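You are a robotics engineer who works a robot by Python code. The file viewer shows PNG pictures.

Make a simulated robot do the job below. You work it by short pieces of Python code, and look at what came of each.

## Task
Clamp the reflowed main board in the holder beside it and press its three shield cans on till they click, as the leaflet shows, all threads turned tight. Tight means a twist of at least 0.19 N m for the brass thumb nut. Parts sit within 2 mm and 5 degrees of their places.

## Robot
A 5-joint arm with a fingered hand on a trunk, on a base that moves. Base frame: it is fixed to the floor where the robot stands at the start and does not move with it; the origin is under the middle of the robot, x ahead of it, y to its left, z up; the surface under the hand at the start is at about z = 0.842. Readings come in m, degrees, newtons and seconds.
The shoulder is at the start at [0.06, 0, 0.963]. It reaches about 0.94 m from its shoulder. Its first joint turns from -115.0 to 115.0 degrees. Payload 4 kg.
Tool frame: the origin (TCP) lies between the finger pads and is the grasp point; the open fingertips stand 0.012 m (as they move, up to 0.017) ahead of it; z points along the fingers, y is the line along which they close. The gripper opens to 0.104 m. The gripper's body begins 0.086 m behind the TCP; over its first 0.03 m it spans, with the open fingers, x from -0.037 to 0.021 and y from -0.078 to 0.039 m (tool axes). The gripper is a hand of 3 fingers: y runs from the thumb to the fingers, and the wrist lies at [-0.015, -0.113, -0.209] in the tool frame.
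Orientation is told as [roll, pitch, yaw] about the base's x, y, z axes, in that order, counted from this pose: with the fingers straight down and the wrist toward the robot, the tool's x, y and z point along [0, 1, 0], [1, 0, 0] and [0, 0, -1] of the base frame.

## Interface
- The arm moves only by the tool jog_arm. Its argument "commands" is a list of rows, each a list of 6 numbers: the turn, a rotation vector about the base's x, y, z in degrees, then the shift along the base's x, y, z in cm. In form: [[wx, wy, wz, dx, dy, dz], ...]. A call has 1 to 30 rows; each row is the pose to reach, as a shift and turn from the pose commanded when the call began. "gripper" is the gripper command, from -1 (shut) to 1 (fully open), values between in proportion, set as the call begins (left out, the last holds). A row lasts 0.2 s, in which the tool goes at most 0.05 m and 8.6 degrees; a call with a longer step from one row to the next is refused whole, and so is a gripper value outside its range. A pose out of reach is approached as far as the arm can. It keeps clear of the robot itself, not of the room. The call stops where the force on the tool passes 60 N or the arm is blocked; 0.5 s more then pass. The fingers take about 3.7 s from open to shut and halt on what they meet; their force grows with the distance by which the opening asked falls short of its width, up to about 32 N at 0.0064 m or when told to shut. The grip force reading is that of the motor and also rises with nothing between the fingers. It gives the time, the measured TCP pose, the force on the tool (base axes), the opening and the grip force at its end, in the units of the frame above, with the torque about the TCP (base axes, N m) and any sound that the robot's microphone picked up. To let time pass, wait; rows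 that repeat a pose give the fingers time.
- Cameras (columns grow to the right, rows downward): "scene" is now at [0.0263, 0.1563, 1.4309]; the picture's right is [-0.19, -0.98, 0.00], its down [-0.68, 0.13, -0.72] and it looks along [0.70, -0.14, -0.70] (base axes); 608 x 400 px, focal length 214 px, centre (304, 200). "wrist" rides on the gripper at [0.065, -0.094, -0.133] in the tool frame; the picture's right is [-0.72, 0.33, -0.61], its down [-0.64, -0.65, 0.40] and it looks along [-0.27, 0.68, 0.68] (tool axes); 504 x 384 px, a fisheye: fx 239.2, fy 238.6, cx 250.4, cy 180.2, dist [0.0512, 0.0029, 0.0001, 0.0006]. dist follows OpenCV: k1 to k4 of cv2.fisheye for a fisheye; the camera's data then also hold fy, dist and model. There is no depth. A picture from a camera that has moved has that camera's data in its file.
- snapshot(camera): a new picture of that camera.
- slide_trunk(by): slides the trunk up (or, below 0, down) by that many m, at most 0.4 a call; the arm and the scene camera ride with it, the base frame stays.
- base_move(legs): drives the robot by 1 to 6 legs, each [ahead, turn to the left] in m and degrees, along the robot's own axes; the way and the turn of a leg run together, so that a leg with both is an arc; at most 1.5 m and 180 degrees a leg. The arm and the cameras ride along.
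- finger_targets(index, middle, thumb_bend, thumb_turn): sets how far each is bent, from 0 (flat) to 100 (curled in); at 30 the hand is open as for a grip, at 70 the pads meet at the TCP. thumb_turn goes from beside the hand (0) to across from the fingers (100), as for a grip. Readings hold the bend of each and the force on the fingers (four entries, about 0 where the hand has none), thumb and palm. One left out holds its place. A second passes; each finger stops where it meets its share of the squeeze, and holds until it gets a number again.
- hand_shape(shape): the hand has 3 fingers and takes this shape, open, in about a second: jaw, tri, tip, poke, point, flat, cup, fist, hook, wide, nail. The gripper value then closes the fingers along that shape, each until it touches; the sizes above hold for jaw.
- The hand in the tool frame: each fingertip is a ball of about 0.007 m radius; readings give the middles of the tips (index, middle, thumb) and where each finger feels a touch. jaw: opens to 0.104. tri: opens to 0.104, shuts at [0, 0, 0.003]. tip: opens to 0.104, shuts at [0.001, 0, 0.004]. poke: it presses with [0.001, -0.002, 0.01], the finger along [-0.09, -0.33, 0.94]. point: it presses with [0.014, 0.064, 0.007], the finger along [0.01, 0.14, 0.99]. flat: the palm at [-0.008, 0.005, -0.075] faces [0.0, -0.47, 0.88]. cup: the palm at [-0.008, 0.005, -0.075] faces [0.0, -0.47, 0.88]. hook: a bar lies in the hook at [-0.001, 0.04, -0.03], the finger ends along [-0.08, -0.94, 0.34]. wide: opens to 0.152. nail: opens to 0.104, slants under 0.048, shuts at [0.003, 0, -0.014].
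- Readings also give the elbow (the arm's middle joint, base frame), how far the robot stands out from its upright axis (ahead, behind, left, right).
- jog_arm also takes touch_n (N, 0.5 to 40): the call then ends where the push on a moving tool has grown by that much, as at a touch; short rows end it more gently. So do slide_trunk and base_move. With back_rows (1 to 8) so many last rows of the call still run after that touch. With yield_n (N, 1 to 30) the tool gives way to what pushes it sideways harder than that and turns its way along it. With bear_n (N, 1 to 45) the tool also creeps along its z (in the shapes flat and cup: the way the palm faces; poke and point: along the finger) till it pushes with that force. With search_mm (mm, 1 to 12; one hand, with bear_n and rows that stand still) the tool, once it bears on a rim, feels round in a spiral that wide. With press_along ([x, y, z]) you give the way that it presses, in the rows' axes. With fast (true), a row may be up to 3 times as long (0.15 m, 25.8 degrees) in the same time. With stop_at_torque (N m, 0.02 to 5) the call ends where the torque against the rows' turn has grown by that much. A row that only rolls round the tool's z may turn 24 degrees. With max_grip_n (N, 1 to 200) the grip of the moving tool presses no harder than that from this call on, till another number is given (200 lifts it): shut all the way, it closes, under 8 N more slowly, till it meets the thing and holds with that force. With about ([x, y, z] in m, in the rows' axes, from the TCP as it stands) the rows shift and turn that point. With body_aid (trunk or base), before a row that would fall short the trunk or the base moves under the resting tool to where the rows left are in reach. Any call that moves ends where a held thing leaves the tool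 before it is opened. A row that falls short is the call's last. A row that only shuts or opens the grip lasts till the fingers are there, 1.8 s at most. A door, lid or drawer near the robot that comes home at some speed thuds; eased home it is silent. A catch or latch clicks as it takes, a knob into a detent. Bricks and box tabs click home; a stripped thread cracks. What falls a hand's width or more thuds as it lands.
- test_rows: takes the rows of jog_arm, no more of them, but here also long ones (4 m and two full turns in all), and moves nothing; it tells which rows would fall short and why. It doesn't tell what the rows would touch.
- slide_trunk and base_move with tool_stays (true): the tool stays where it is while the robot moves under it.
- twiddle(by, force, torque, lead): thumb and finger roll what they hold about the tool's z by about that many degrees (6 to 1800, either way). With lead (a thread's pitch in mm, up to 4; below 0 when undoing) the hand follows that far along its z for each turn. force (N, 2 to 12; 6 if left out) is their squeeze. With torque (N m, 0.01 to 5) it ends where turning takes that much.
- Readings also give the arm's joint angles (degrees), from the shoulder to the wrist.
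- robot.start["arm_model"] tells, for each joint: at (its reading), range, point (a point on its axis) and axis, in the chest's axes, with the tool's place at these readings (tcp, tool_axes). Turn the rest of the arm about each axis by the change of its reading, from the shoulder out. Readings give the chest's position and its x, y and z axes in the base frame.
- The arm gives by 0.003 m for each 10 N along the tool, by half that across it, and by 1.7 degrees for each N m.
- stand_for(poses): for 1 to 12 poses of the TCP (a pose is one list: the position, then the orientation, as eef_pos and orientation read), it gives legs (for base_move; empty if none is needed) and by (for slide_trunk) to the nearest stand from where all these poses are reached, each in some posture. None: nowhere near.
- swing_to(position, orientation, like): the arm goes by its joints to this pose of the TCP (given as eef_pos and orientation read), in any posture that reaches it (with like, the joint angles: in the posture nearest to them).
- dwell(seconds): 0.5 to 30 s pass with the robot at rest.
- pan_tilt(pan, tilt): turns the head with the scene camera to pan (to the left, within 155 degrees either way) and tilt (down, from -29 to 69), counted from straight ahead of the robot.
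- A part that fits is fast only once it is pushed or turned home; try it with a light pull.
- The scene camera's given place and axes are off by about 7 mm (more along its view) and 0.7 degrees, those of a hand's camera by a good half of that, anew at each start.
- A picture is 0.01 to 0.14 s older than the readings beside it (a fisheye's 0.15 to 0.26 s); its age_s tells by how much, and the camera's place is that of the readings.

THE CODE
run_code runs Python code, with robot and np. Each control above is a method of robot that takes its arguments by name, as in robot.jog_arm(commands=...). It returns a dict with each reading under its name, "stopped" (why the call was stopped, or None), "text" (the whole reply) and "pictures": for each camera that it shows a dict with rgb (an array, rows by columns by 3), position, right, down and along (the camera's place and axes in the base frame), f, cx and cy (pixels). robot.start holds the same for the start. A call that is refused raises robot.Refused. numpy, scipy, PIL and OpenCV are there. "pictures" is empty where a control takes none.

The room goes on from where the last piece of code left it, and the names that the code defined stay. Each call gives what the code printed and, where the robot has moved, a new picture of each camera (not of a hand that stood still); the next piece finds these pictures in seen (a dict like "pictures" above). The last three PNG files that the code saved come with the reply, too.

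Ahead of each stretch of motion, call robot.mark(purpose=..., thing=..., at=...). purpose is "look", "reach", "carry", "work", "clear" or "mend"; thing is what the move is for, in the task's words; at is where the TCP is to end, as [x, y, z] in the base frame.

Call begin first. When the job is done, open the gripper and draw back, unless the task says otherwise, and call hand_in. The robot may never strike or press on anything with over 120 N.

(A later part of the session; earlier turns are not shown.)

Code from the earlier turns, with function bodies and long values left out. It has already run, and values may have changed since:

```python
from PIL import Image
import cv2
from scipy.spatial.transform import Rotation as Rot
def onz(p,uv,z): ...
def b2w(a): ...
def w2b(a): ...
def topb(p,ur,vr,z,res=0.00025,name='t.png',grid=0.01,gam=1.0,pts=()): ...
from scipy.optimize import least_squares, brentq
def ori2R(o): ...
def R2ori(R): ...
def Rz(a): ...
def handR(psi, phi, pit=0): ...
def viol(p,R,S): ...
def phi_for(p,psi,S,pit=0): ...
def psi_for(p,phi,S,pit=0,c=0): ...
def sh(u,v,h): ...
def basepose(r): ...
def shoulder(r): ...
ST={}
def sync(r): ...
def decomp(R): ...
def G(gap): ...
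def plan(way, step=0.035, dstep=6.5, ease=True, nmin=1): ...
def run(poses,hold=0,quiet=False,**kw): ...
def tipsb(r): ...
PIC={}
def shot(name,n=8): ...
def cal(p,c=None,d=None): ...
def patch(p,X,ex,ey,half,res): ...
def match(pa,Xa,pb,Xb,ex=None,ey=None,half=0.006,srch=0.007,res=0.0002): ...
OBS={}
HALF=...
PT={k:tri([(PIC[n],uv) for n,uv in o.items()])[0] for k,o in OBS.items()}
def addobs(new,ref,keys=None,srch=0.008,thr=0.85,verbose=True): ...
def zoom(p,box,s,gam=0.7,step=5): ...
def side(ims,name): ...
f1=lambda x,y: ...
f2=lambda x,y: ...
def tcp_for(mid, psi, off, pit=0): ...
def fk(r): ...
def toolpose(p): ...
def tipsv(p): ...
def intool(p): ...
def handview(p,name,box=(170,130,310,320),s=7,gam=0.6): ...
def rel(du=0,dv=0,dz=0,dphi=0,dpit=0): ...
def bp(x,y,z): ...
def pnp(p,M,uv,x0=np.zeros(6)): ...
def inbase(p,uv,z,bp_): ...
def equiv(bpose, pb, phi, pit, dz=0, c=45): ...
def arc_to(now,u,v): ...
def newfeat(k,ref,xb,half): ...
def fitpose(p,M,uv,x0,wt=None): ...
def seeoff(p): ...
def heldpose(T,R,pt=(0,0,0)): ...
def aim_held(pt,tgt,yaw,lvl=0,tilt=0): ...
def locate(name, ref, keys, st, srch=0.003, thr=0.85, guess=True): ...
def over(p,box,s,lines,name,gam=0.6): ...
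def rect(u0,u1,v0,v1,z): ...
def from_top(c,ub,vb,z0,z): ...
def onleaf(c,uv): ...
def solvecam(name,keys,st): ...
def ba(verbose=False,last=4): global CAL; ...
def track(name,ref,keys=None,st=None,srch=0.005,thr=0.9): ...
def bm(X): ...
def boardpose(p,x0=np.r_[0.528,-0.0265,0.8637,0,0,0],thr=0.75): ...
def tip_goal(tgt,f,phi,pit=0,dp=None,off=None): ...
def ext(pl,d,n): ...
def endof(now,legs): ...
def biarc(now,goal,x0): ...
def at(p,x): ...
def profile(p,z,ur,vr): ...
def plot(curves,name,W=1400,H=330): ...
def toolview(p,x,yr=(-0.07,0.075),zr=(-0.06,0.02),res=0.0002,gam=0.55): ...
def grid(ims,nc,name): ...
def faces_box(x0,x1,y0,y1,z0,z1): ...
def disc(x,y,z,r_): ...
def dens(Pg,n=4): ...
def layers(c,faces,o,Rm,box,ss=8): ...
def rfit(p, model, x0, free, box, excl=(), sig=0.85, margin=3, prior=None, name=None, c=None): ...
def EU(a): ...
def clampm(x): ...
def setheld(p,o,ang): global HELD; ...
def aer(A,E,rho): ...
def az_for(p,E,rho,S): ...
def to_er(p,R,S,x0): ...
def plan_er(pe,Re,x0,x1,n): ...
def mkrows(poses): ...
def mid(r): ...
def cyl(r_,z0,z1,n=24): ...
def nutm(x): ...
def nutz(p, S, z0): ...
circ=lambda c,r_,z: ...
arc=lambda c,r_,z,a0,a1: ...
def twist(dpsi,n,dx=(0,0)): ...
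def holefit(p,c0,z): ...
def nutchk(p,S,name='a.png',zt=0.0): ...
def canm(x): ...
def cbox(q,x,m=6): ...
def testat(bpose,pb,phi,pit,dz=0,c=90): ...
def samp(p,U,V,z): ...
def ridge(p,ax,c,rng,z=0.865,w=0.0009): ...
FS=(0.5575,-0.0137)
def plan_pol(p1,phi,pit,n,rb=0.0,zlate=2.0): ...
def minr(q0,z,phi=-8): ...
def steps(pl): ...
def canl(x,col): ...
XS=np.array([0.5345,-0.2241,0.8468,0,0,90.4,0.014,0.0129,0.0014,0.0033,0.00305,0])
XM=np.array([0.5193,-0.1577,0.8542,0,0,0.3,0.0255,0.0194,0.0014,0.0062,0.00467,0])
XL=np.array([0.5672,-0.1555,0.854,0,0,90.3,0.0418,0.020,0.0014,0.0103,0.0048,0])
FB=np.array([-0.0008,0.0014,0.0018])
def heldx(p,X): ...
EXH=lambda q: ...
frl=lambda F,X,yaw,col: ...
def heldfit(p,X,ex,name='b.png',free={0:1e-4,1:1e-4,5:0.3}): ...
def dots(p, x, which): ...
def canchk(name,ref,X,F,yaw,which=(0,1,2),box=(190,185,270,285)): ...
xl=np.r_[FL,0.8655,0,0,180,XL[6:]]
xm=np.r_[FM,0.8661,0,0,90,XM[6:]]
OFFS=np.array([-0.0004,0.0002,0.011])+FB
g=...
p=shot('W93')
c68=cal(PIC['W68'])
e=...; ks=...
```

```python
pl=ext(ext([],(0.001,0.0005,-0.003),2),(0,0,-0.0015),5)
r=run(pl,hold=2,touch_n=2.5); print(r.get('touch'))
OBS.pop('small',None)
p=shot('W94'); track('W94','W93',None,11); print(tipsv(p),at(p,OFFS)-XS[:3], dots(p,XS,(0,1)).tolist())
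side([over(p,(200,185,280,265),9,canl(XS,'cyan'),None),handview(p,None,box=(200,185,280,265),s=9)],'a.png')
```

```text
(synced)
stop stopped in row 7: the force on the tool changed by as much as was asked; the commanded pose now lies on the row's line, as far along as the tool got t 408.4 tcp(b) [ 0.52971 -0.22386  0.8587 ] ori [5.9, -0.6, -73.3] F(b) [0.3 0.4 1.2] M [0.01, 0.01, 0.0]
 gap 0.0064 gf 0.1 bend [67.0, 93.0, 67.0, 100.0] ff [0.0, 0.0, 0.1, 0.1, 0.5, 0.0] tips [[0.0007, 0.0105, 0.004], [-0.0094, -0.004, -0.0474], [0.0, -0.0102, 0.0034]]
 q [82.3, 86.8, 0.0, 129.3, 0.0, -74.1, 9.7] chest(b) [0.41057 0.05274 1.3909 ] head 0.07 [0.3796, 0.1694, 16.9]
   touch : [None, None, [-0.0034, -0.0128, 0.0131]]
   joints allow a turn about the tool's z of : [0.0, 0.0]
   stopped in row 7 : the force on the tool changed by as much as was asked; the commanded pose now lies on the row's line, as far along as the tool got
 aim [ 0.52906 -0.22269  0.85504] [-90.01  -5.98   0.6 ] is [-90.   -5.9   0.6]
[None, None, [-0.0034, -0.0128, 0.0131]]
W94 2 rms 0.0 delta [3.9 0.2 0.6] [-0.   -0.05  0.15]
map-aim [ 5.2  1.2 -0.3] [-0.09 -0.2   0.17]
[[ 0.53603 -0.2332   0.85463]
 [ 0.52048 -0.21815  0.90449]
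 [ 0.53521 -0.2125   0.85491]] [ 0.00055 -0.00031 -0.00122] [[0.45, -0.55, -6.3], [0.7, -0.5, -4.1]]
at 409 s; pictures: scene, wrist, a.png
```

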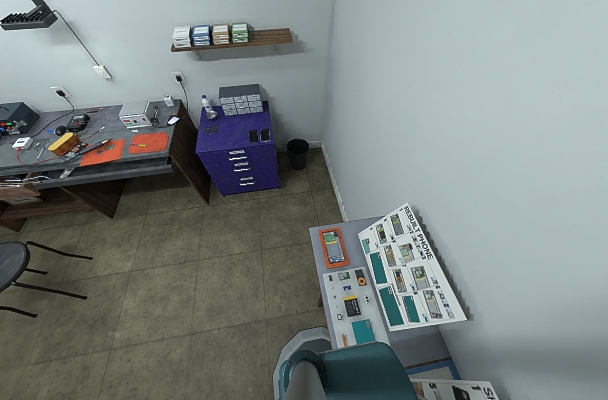

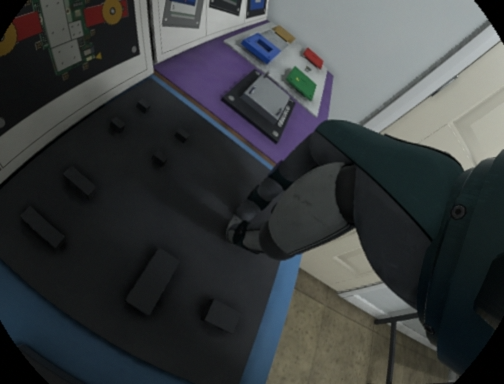

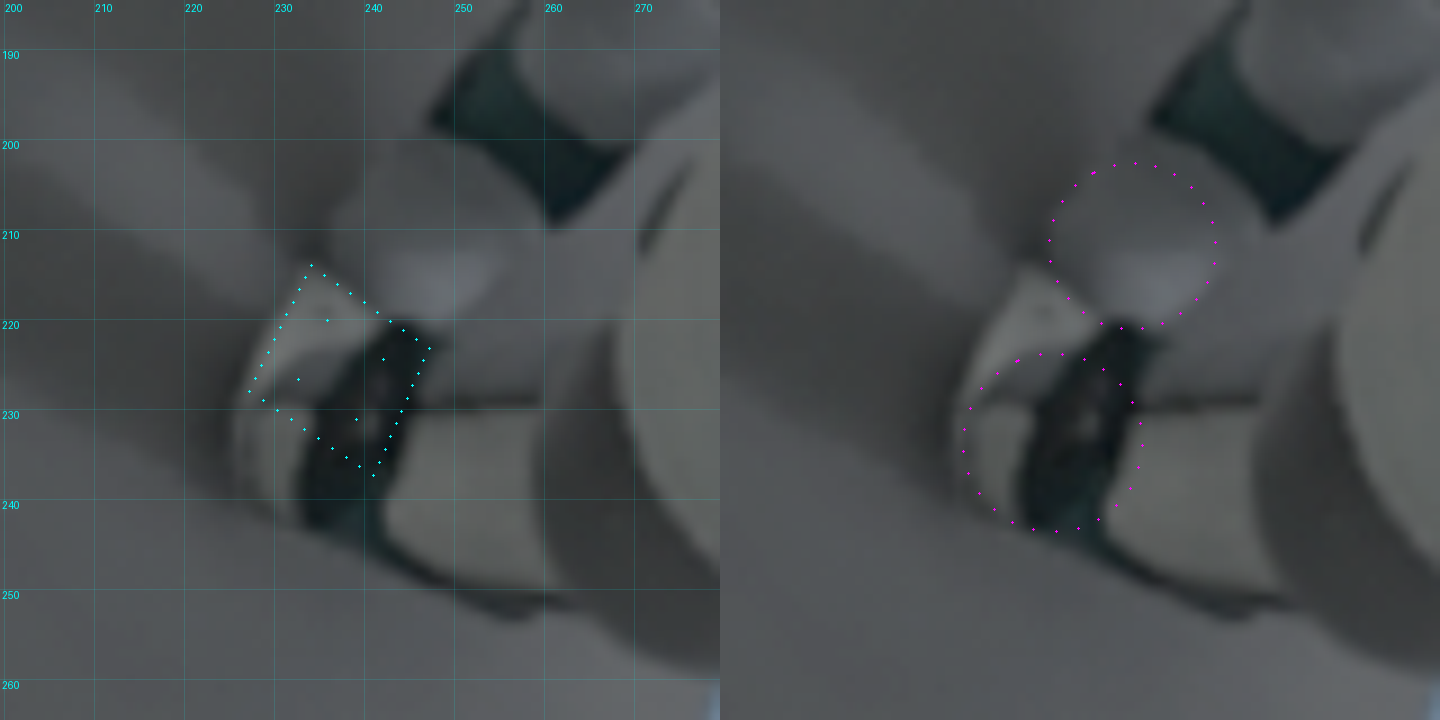

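```python
r=run([(ST['p'],ST['R'])],hold=2,bear_n=3,quiet=True); print(r.get('mean force'),r['finger forces'],r.get('touch'),w2b(r['eef_pos']))
r=run([(ST['p'],ST['R'])],gripper=-1,max_grip_n=5,bear_n=3); print(r.get('touch'))
p=shot('W95'); track('W95','W94',None,11); print(tipsv(p),at(p,OFFS)-XS[:3], dots(p,XS,(0,1)).tolist())
side([over(p,(200,185,280,265),9,canl(XS,'cyan'),None),handview(p,None,box=(200,185,280,265),s=9)],'a.png')
```

```text
(synced)
[0.23, 0.3, 2.34] [0.4, 0.1, 0.1, 0.1, 2.3, 0.0] [[0.0038, 0.0118, 0.012], None, [-0.002, -0.0132, 0.0121]] [ 0.52971 -0.22386  0.8586 ]
(synced)
stop None t 410.8 tcp(b) [ 0.52988 -0.22401  0.8588 ] ori [6.0, -0.7, -73.3] F(b) [0.9 0.2 3.5] M [0.01, 0.01, 0.01]
 gap 0.0001 gf 5.0 bend [70.0, 96.0, 70.0, 100.0] ff [0.0, 0.0, 0.0, 0.1, 0.1, 0.0] tips [[0.0013, 0.0051, 0.0041], [-0.0082, -0.0035, -0.0511], [0.0005, -0.0067, 0.0025]]
 q [82.3, 86.8, 0.0, 129.2, 0.0, -74.1, 9.7] chest(b) [0.4106  0.05284 1.3909 ] head 0.07 [0.3796, 0.1694, 16.9]
   joints allow a turn about the tool's z of : [0.0, 0.0]
 aim [ 0.52971 -0.22386  0.8586 ] [-90.   -5.9   0.6] is [-90.   -6.    0.7]
None
W95 2 rms 0.0 delta [ 3.9 -0.   0.5] [-0.   -0.04  0.17]
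map-aim [ 5.1  1.  -0.4] [-0.03 -0.11  0.19]
[[ 0.53673 -0.22813  0.85449]
 [ 0.52137 -0.21889  0.90825]
 [ 0.53572 -0.21632  0.85584]] [ 0.00066 -0.00065 -0.00127] [[1.25, -1.25, -4.4], [0.85, 0.8, -2.6]]
at 411 s; pictures: scene, wrist, a.png
```

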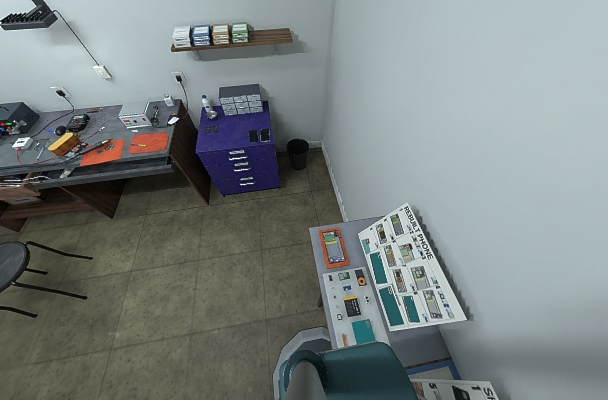

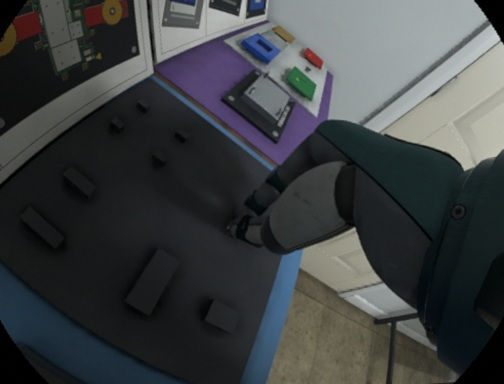

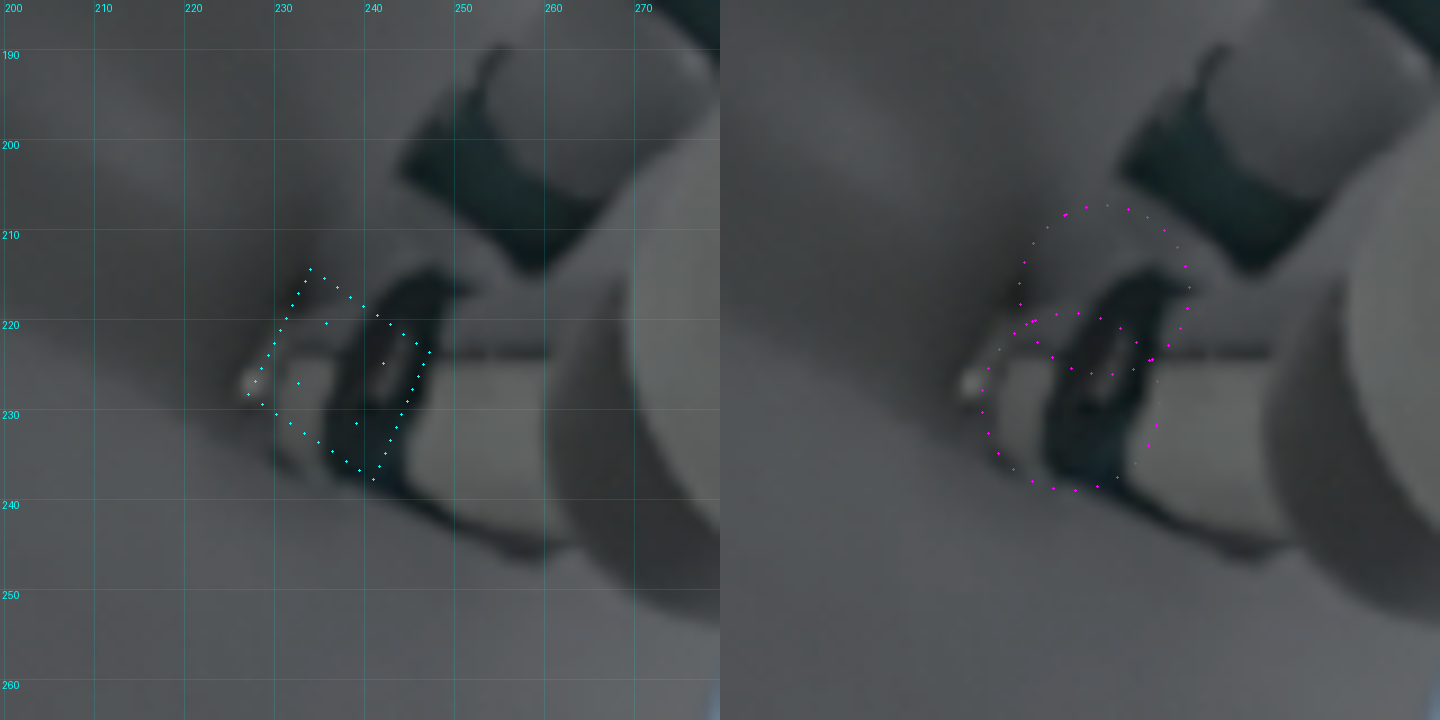

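```python
robot.mark(purpose='carry',thing='small shield can',at=list(map(float,b2w([*FS,0.878]))))
setheld(PIC['W95'],XS[:3]+[0.0005,-0.0004,0],XS[3:6])
r=run(ext(ext([],(0,0,0.002),2),(0,0,0.005),2),hold=1); print(r.get('touch'))
p=shot('W96',16); track('W96','W95',None,11)
side([over(p,(215,200,255,245),16,canl(heldx(p,XS),'cyan')[:1]+canl(XS,'lime')[:1],None,0.5),zoom(p,(215,200,255,245),16,0.5,step=1000),zoom(PIC['W95'],(215,200,255,245),16,0.5,step=1000)],'a.png')
```

```text
stop None t 412.0 tcp(b) [ 0.53031 -0.22467  0.8702 ] ori [6.0, -0.6, -73.3] F(b) [ 0.1 -0.3  1. ] M [-0.02, 0.02, -0.01]
 gap 0.0001 gf 4.8 bend [70.0, 99.0, 70.0, 100.0] ff [0.1, 0.1, 0.0, 0.1, 0.0, 0.0] tips [[0.0013, 0.0051, 0.0041], [-0.0081, -0.0039, -0.0567], [0.0005, -0.0067, 0.0025]]
 q [82.2, 84.7, 0.0, 131.4, 0.0, -74.1, 9.7] chest(b) [0.41064 0.05262 1.3909 ] head 0.07 [0.3796, 0.1694, 16.9]
   joints allow a turn about the tool's z of : [0.0, 0.0]
 aim [ 0.52988 -0.22401  0.8728 ] [-89.9  -6.    0.7] is [-90.   -6.    0.6]
None
W96 2 rms 0.01 delta [ 5.1  1.6 -0.8] [ 0.03 -0.01  0.26]
map-aim [ 5.9  0.9 -3.4] [0.1  0.05 0.15]
at 412 s; pictures: scene, wrist, a.png
```

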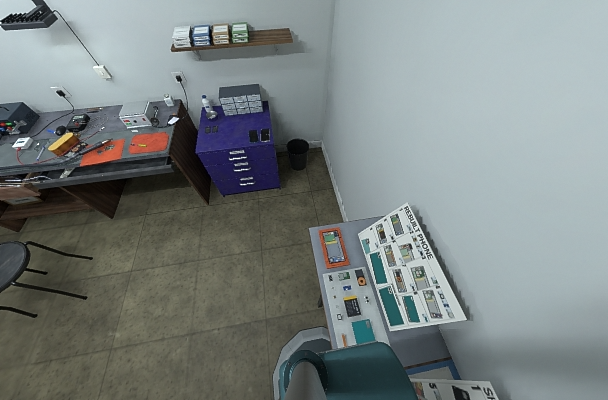

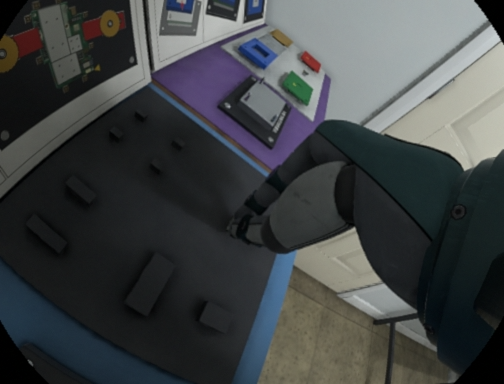

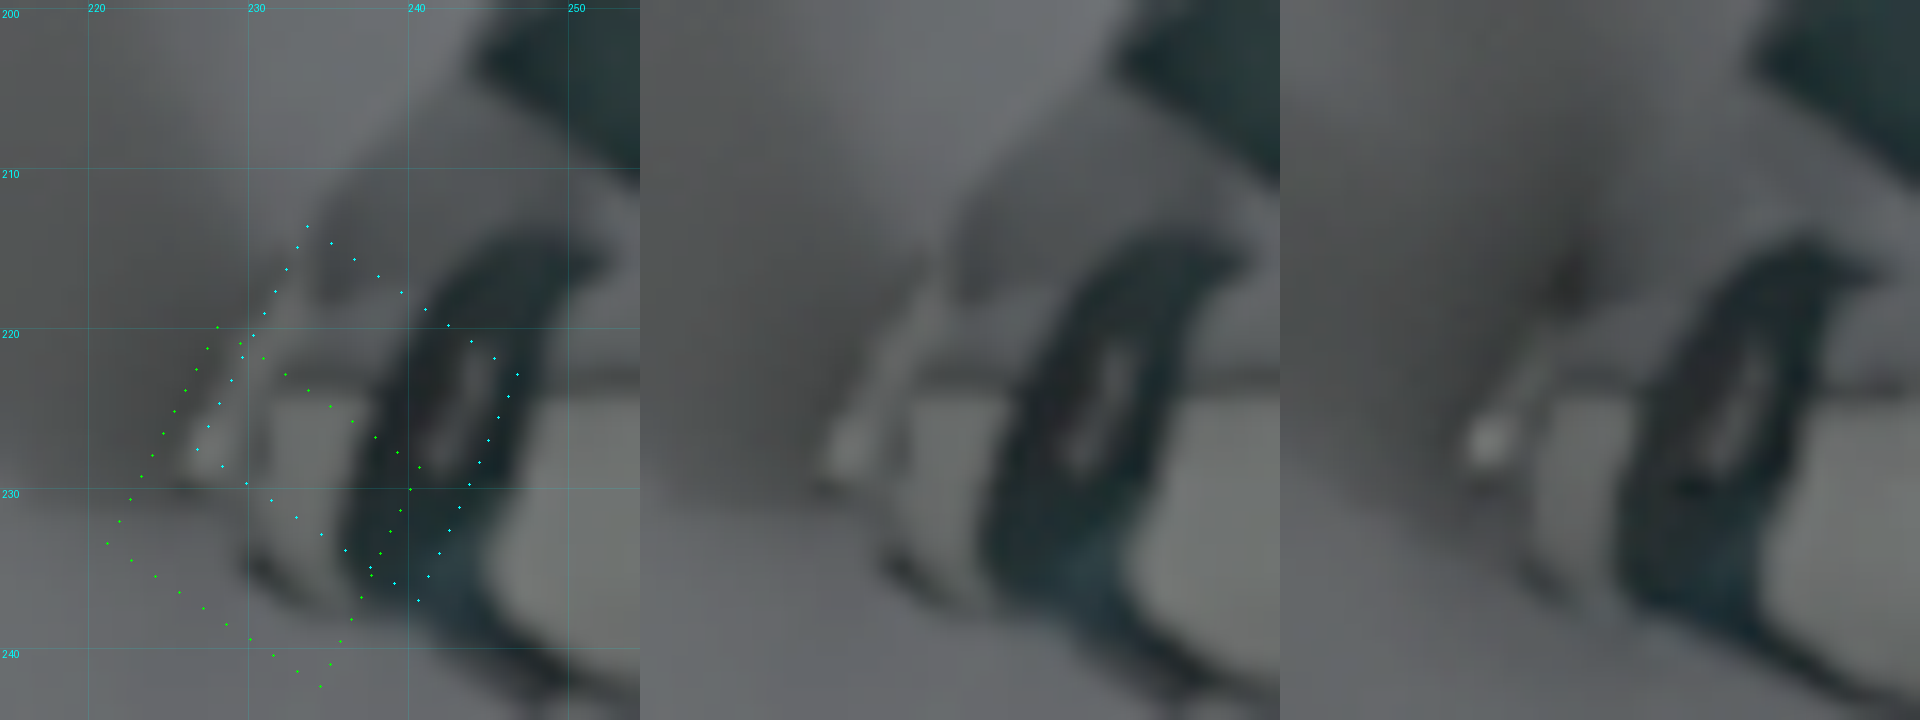

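```python
x=heldx(p,XS); x[:3]+=[0.0001,0.0009,-0.0002]; x[3]+=2; setheld(p,x[:3],x[3:6])
over(p,(215,200,255,245),16,canl(heldx(p,XS),'cyan')[:1],'b.png',0.5)
now=basepose(ST['r']); Rr=brentq(lambda R_:phi_for(b2w([FS[0],FS[1]+0.003,0.878]),0,sh(*endof(now,[[-R_*np.pi/2,90]])),0.6)+7.3,0.15,0.35); print(Rr)
r=run(plan([rel(dz=0.008),(0.542,-0.262,0.917,-7,0.6)],step=0.025),quiet=True); print(r['stopped'],r['fingertips']); assert r['stopped'] is None
r=robot.base_move(legs=[[-Rr*np.pi/2,90]]); sync(r); print(r['stopped'],r.get('cut short'),basepose(r),w2b(r['eef_pos']),r['fingertips']); assert r['stopped'] is None
ST['dp']=b2w([0.001,-0.003,0]); ST['dR']=np.eye(3)
g=aim_held((0,0,0),[FS[0]-0.001,FS[1],0.880],180,lvl=1); assert abs(g[4])<2
r=run(plan([(g[0]-0.006,g[1],0.908,g[3],g[4]),g],step=0.015),hold=1)
p=shot('W97',16); p['delta']=PIC['W86']['delta'].copy(); track('W97','W91',None,12,srch=0.008,thr=0.88)
x=heldx(p,XS); print('off',(x[:3]-[*FS,0.865])*1e3,x[3:6],[k for k in OBS if 'W97' in OBS[k]])
side([over(p,(195,185,265,265),10,canl(x,'cyan')[:1]+frl(FS,XS,0,'yellow')+canl(xm,'lime'),None),zoom(p,(195,185,265,265),10,0.9,step=1000)],'a.png')
```

```text
0.20360595614625643
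None [[0.0013, 0.0051, 0.0041], [-0.0081, -0.0039, -0.0567], [0.0005, -0.0067, 0.0025]]
None leg 1 [ 0.20739 -0.15263 90.44485] [ 0.52092 -0.01931  0.9152 ] [[0.0013, 0.0051, 0.0041], [-0.0081, -0.0039, -0.0567], [0.0005, -0.0067, 0.0025]]
aim [ 0.55488 -0.01113  0.89176 -7.63905  0.72748] part angles [  0.5  -0.  180. ]
stop None t 419.4 tcp(b) [ 0.5553  -0.01051  0.8925 ] ori [7.7, -0.8, 16.3] F(b) [-0.8 -0.5  0.3] M [-0.01, 0.0, -0.01]
 gap 0.0001 gf 4.6 bend [70.0, 99.0, 70.0, 100.0] ff [0.0, 0.0, 0.1, 0.0, 0.0, 0.0] tips [[0.0013, 0.0051, 0.0041], [-0.0081, -0.0039, -0.0567], [0.0005, -0.0067, 0.0025]]
 q [80.8, 76.0, 0.0, 126.9, 0.0, -61.4, 12.5] chest(b) [ 0.20742 -0.15254  1.3904 ] head 90.44 [0.2454, -0.0881, 107.1]
   joints allow a turn about the tool's z of : [0.0, 0.0]
 aim [ 0.55488 -0.01113  0.89176] [-0.23 -7.64  0.73] is [-0.4 -7.7  0.8]
W97 8 rms 0.2 delta [ 0.8 -2.8  1.5] [0.05 0.11 0.14]
map-aim [-0.  -1.3  0.7] [0.19 0.02 0.04]
off [-2.01262  1.73973 15.66537] [   0.28907   -0.02328 -179.95897] ['scrNR', 'jack', 'here', 'l10', 'l12', 'l22', 'l24', 'l25']
at 419 s; pictures: scene, wrist, b.png, a.png
```

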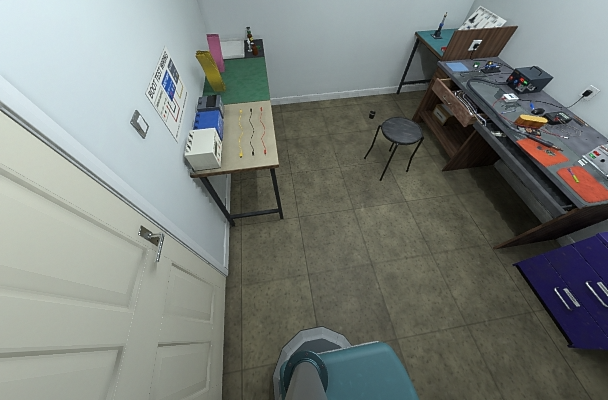

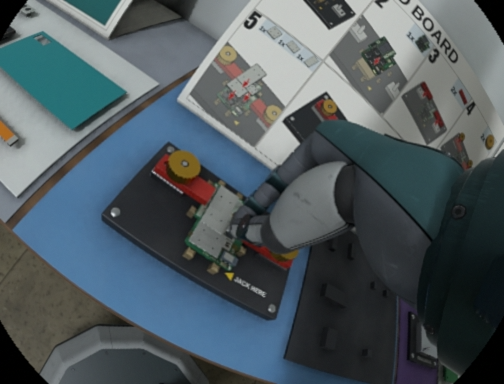

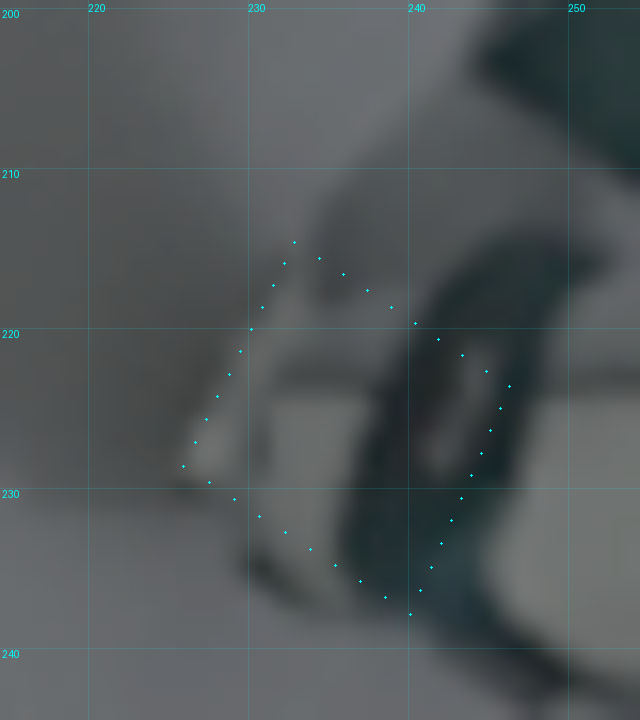

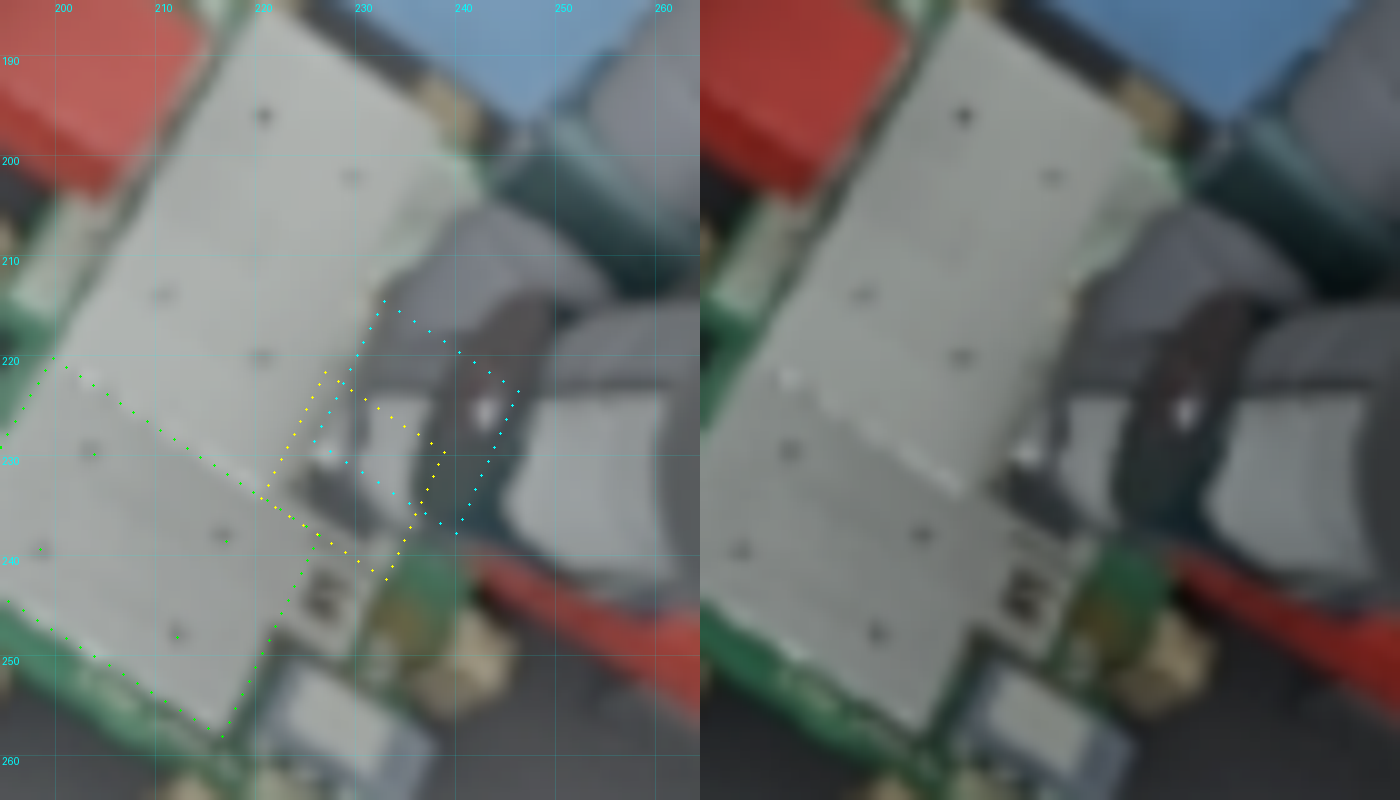

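```python
print(dots(p,xl,(0,1,2,3)).tolist(),dots(p,xm,(0,1,2,3)).tolist())
newfeat('M_nl','W97',(0.5335,0.010,0.8655),0.0055); newfeat('M_nr','W97',(0.5335,-0.0095,0.8655),0.0045); newfeat('P_l','W97',(0.553,0.017,0.865),0.005); newfeat('L_fl','W97',(0.590,0.012,0.865),0.004)
r=run(plan([rel(0.002,-0.0016,-0.005),rel(0.002,-0.0016,-0.0108)],step=0.0035),hold=1,touch_n=3,quiet=True); print(r['stopped'],r['force'])
def smallchk(name,ref):
    p=shot(name,16); track(name,ref,None,12); x=heldx(p,XS); print('off',(x[:3]-[*FS,0.865])*1e3,x[3:6])
    side([over(p,(205,200,255,255),14,canl(x,'cyan')[:1]+frl(FS,XS,0,'yellow')+canl(xm,'lime')+canl(xl,'lime'),None),zoom(p,(205,200,255,255),14,0.9,step=1000)],'a.png'); return p
p=smallchk('W98','W97')
```

```text
[[0.2, 0.35, -28.5], [0.25, 0.6, -12.3], [-0.0, 0.15, -13.9], [0.35, 0.2, -16.3]] [[0.25, 0.45, -16.8], [0.2, 0.15, -19.6], [-0.0, 0.4, -16.0], [-0.1, -0.2, -16.6]]
None [0.0, 1.1, -0.1]
W98 12 rms 0.19 delta [ 1.  -2.8  0.6] [-0.01  0.13  0.35]
map-aim [ 0.5 -1.5  0.4] [ 0.01 -0.04  0.23]
off [ 0.54481 -0.12032  4.55507] [  0.46397   0.04458 179.90812]
at 421 s; pictures: scene, wrist, a.png
```

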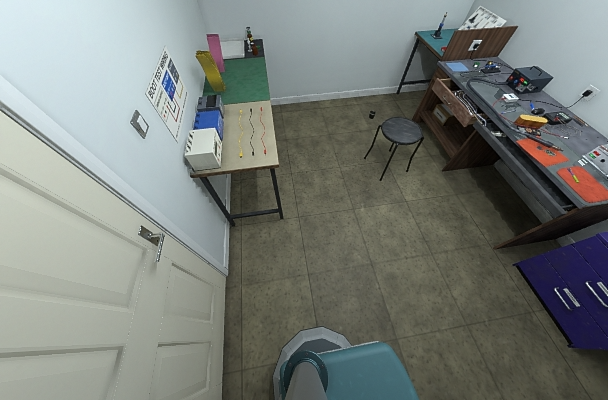

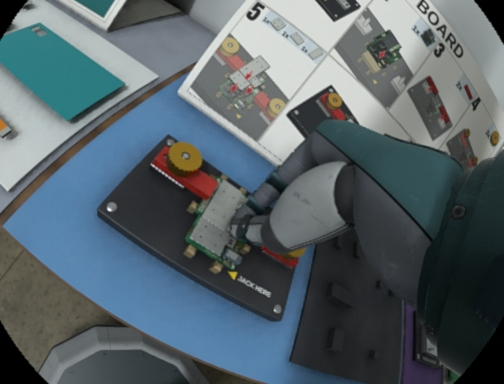

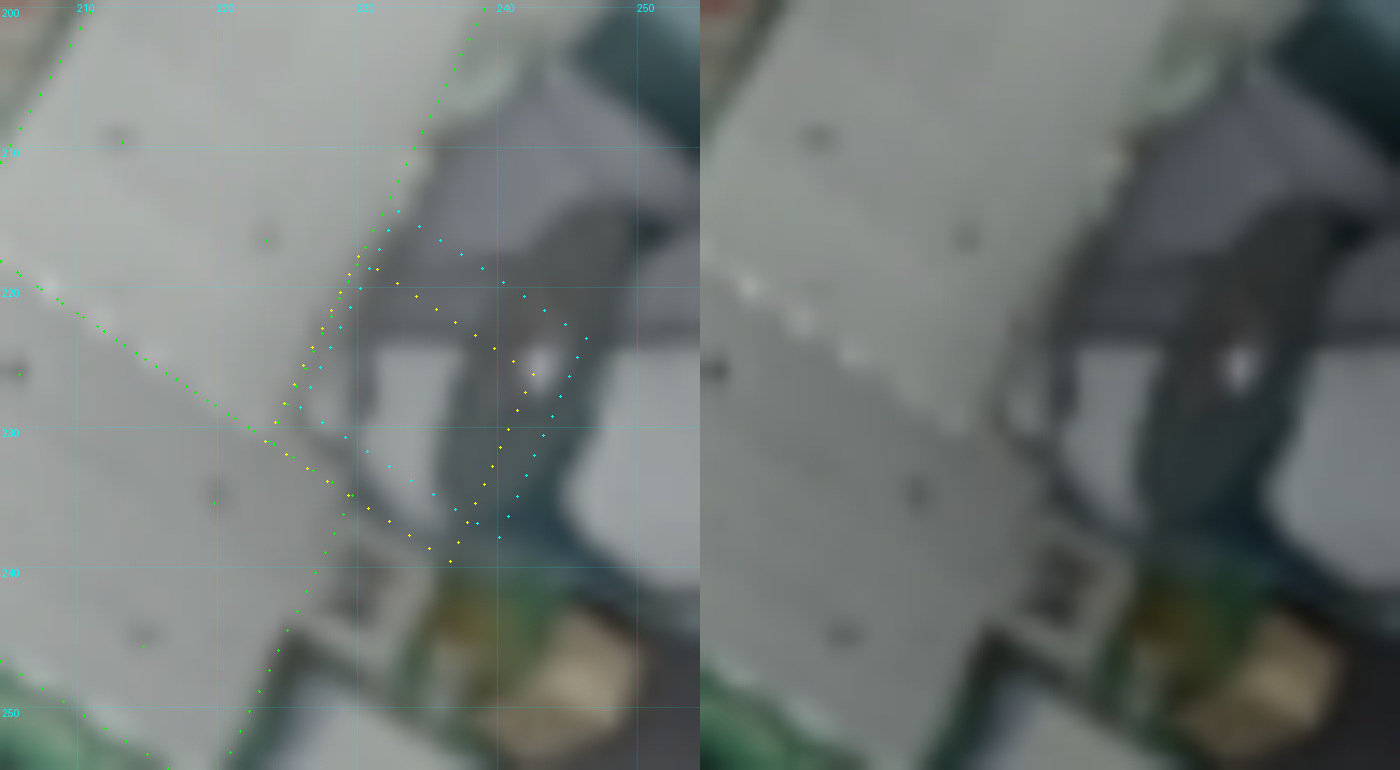

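```python
r=run(ext(ext([],(-0.0001,0,-0.0011),1),(0,0,-0.0008),3),hold=2,touch_n=2.5); print(r.get('touch'))
p=smallchk('W99','W98')
```

```text
(synced)
stop stopped in row 2: the force on the tool changed by as much as was asked; the commanded pose now lies on the row's line, as far along as the tool got t 422.0 tcp(b) [ 0.55767 -0.01237  0.8808 ] ori [7.5, -0.9, 16.2] F(b) [0.4 0.3 0.3] M [0.01, 0.01, -0.02]
 gap 0.0001 gf 3.4 bend [69.0, 98.0, 70.0, 100.0] ff [0.0, 0.0, 0.0, 0.1, 0.1, 0.0] tips [[0.0022, 0.0027, 0.0039], [-0.0088, -0.0021, -0.0541], [-0.0002, -0.0083, 0.0033]]
 q [81.2, 77.8, 0.0, 124.9, 0.0, -61.3, 12.2] chest(b) [ 0.20729 -0.1526   1.3904 ] head 90.44 [0.2454, -0.0881, 107.1]
   joints allow a turn about the tool's z of : [0.0, 0.0]
   stopped in row 2 : the force on the tool changed by as much as was asked; the commanded pose now lies on the row's line, as far along as the tool got
 aim [ 0.55678 -0.01273  0.87746] [-0.55 -7.64  0.73] is [-0.5 -7.5  0.9]
None
W99 12 rms 0.19 delta [ 1.9 -3.   0.5] [0.01 0.12 0.34]
map-aim [ 0.6 -1.9  0.1] [0.17 0.13 0.18]
off [ 1.42408 -0.1237   4.10645] [  0.44545   0.04463 179.90301]
at 422 s; pictures: scene, wrist, a.png
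```

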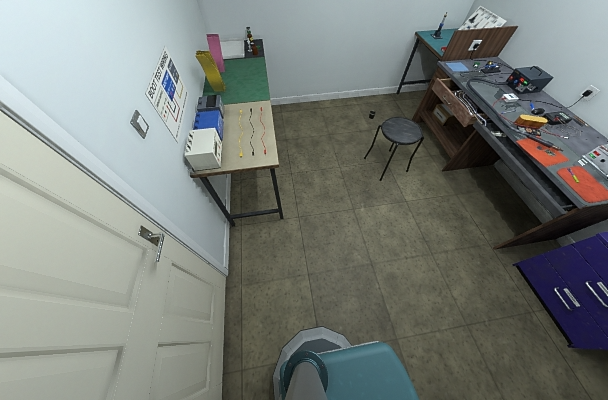

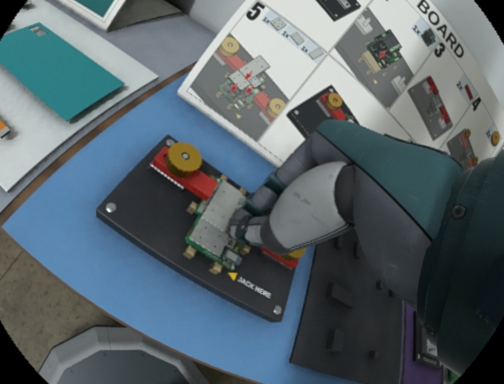

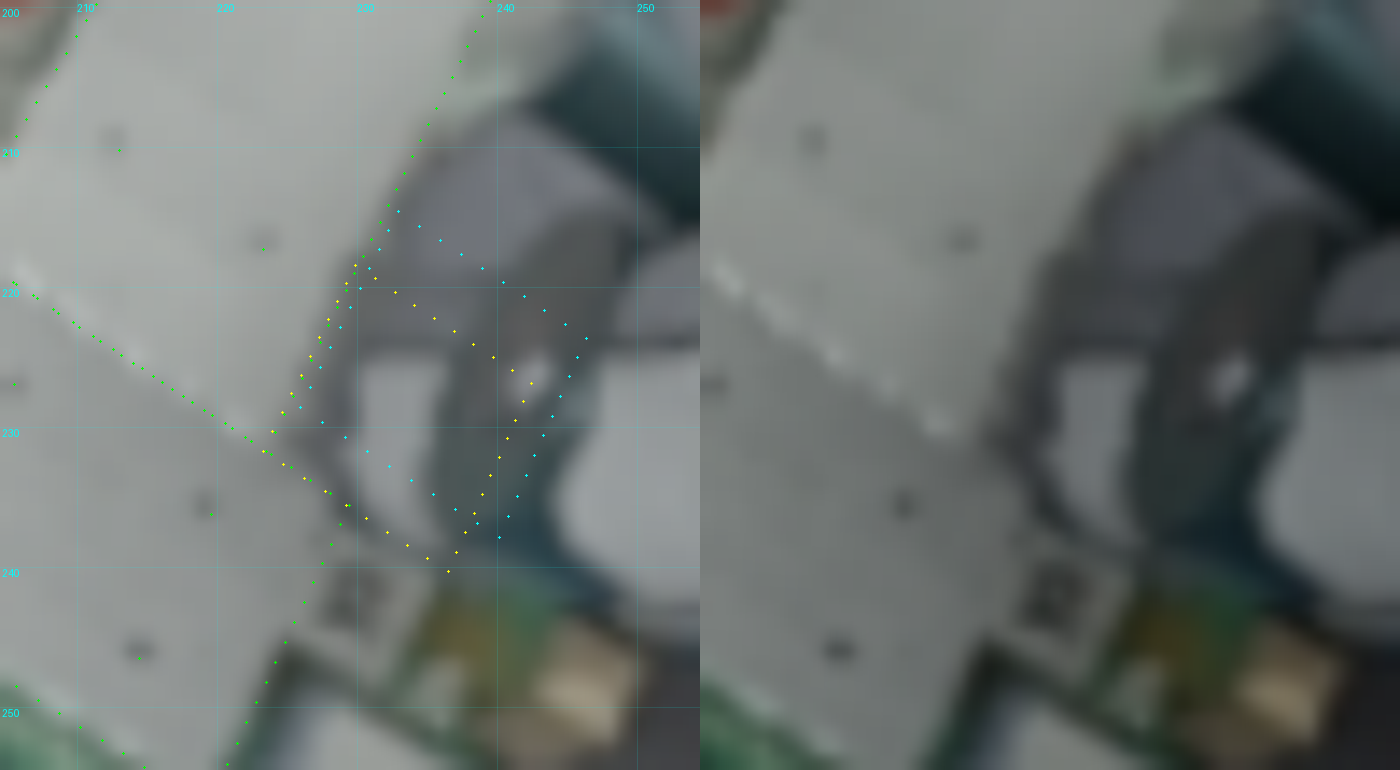

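```python
def enh(p,box,s,lo=45,hi=135):
    im=np.clip((p['rgbf'][box[1]:box[3],box[0]:box[2]]-lo)/(hi-lo)*255,0,255); return Image.fromarray(np.clip(cv2.resize(im,None,fx=s,fy=s,interpolation=cv2.INTER_LANCZOS4),0,255).astype(np.uint8))
side([enh(PIC[n],(215,205,250,245),15) for n in ('W97','W98','W99')],'a.png')
side([enh(PIC[n],(215,180,290,265),7,20,150) for n in ('W90','W98','W99')],'b.png'); print(r['text'])
```

```text
time_s: 422.0
eef_pos: [0.5377, 0.1484, 0.8808]
orientation: [7.5, -0.9, 16.2]
force: [0.3, 0.4, 0.3]
moment: [0.01, 0.01, -0.02]
finger_gap: 0.0001
grasp_force: 3.4
shape: tip
bend: [69.0, 98.0, 70.0, 100.0]
finger forces: [0.0, 0.0, 0.0, 0.1, 0.1, 0.0]
fingertips: [[0.0022, 0.0027, 0.0039], [-0.0088, -0.0021, -0.0541], [-0.0002, -0.0083, 0.0033]]
joint angles: [81.2, 77.8, 0.0, 124.9, 0.0, -61.3, 12.2]
elbow: [0.5288, 0.119, 1.4234]
joints allow a turn about the tool's z of: [0.0, 0.0]
trunk travel left (down, up): [-0.904, 0.086]
robot x, y, heading: [0.2454, -0.0881, 107.1]
stands out: [0.286, 0.286, 0.326, 0.407]
chest position: [0.2424, -0.0866, 1.3904]
chest axes: [[-0.2948, 0.9556, 0.0], [-0.9556, -0.2948, 0.0], [0.0, 0.0, 1.0]]
head pan, tilt: [79.9, 57.9]
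stopped in row 2: the force on the tool changed by as much as was asked; the commanded pose now lies on the row's line, as far along as the tool got
at 422 s; pictures: a.png, b.png
```

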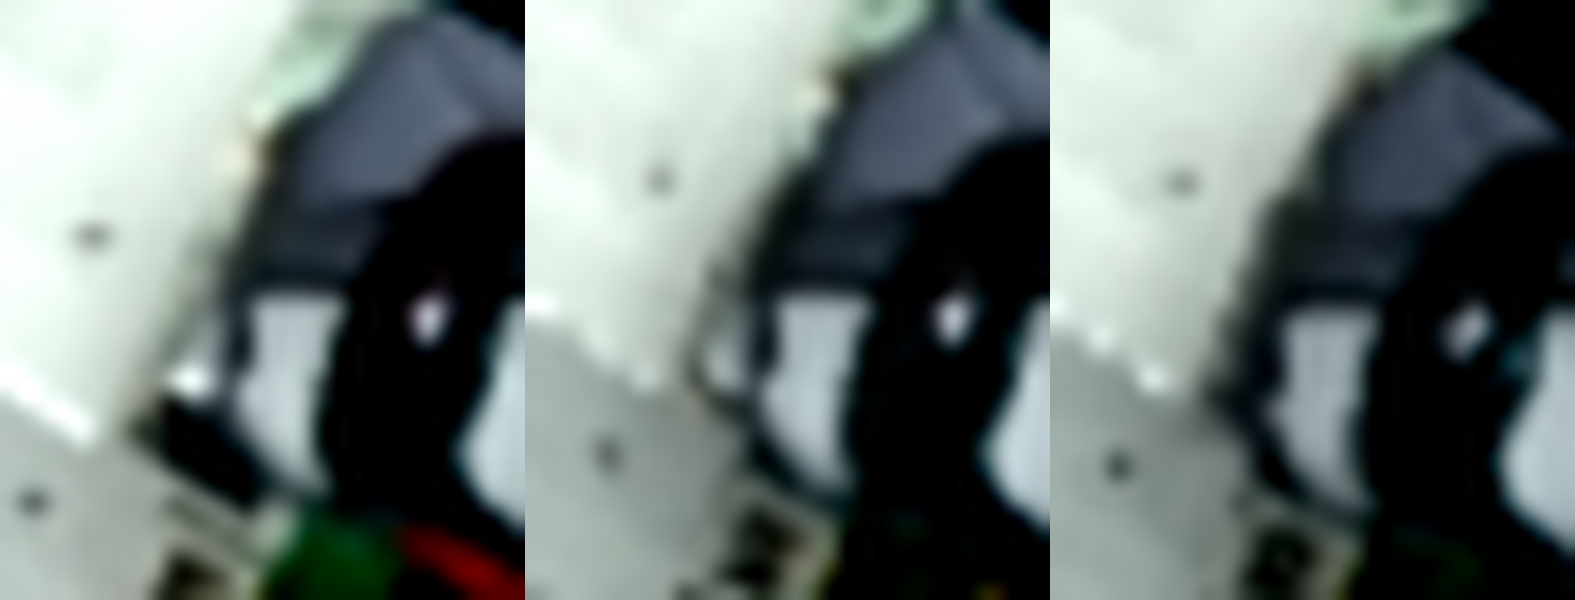

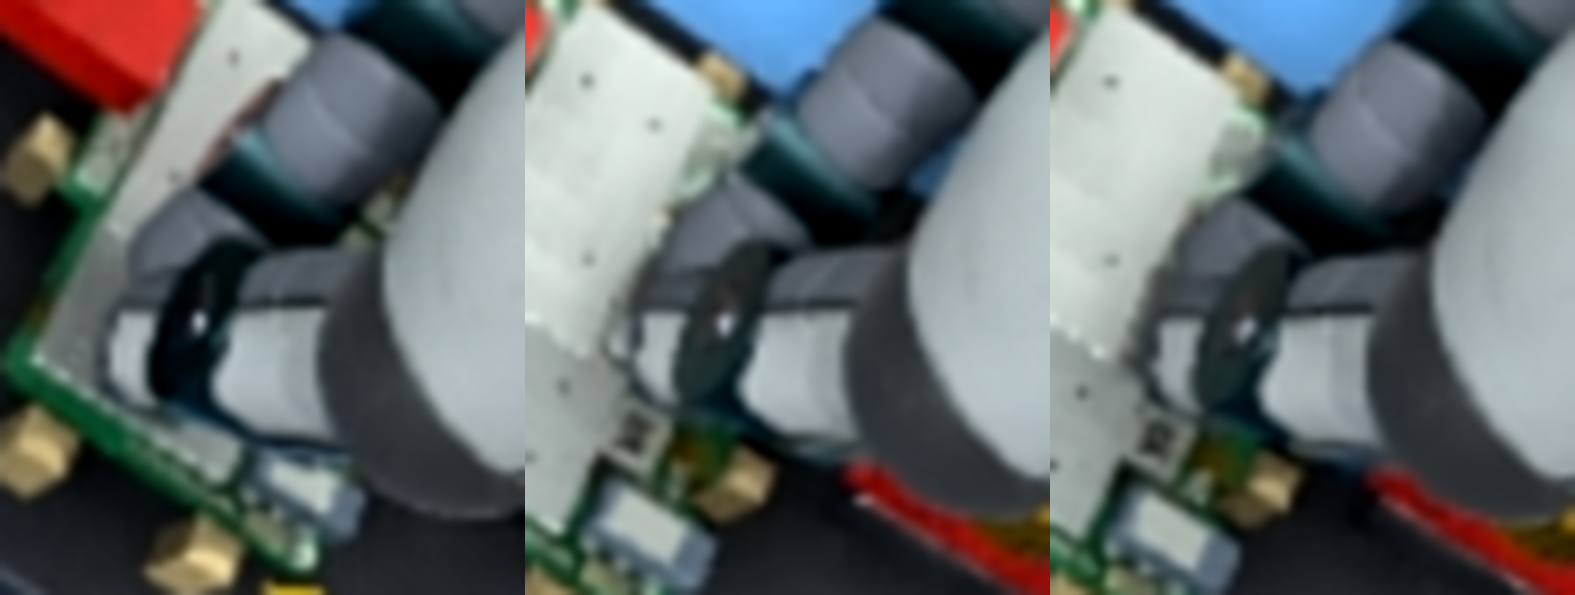

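```python
robot.mark(purpose='look',thing='small shield can',at=list(map(float,ST['p']+[0,0,0.016])))
r=run(plan([rel(0,0,0.010),rel(0,-0.003,0.018)],step=0.006,ease=False),quiet=True); print(r['stopped'],r['fingertips'])
p=shot('W100',16); track('W100','W99',None,12); xs=np.r_[FS[0]+0.0002,FS[1]+0.0001,0.8661,0,0,180,XS[6:]]; print(dots(p,xs,(0,1,2,3)).tolist(),dots(p,xl,(1,3)).tolist(),dots(p,xm,(0,1)).tolist())
side([over(p,(200,205,250,260),14,canl(xs,'cyan')+canl(xm,'lime')+canl(xl,'lime'),None),enh(p,(200,205,250,260),14,30,170)],'a.png')
```

```text
None [[0.0025, 0.0046, 0.0046], [-0.0082, -0.0031, -0.0506], [0.0007, -0.0068, 0.0024]]
W100 12 rms 0.19 delta [ 1.6 -2.8 -0.5] [0.04 0.08 0.16]
map-aim [-0.  -1.4 -0.1] [ 0.2   0.09 -0.05]
[[0.25, 0.05, -15.4], [1.0, 0.4, -12.5], [0.5, -0.7, -10.8], [0.9, -0.4, -12.0]] [[0.15, 0.45, -21.0], [0.3, 0.3, -18.5]] [[0.4, 0.6, -14.4], [0.25, 0.25, -24.8]]
at 424 s; pictures: scene, wrist, a.png
```

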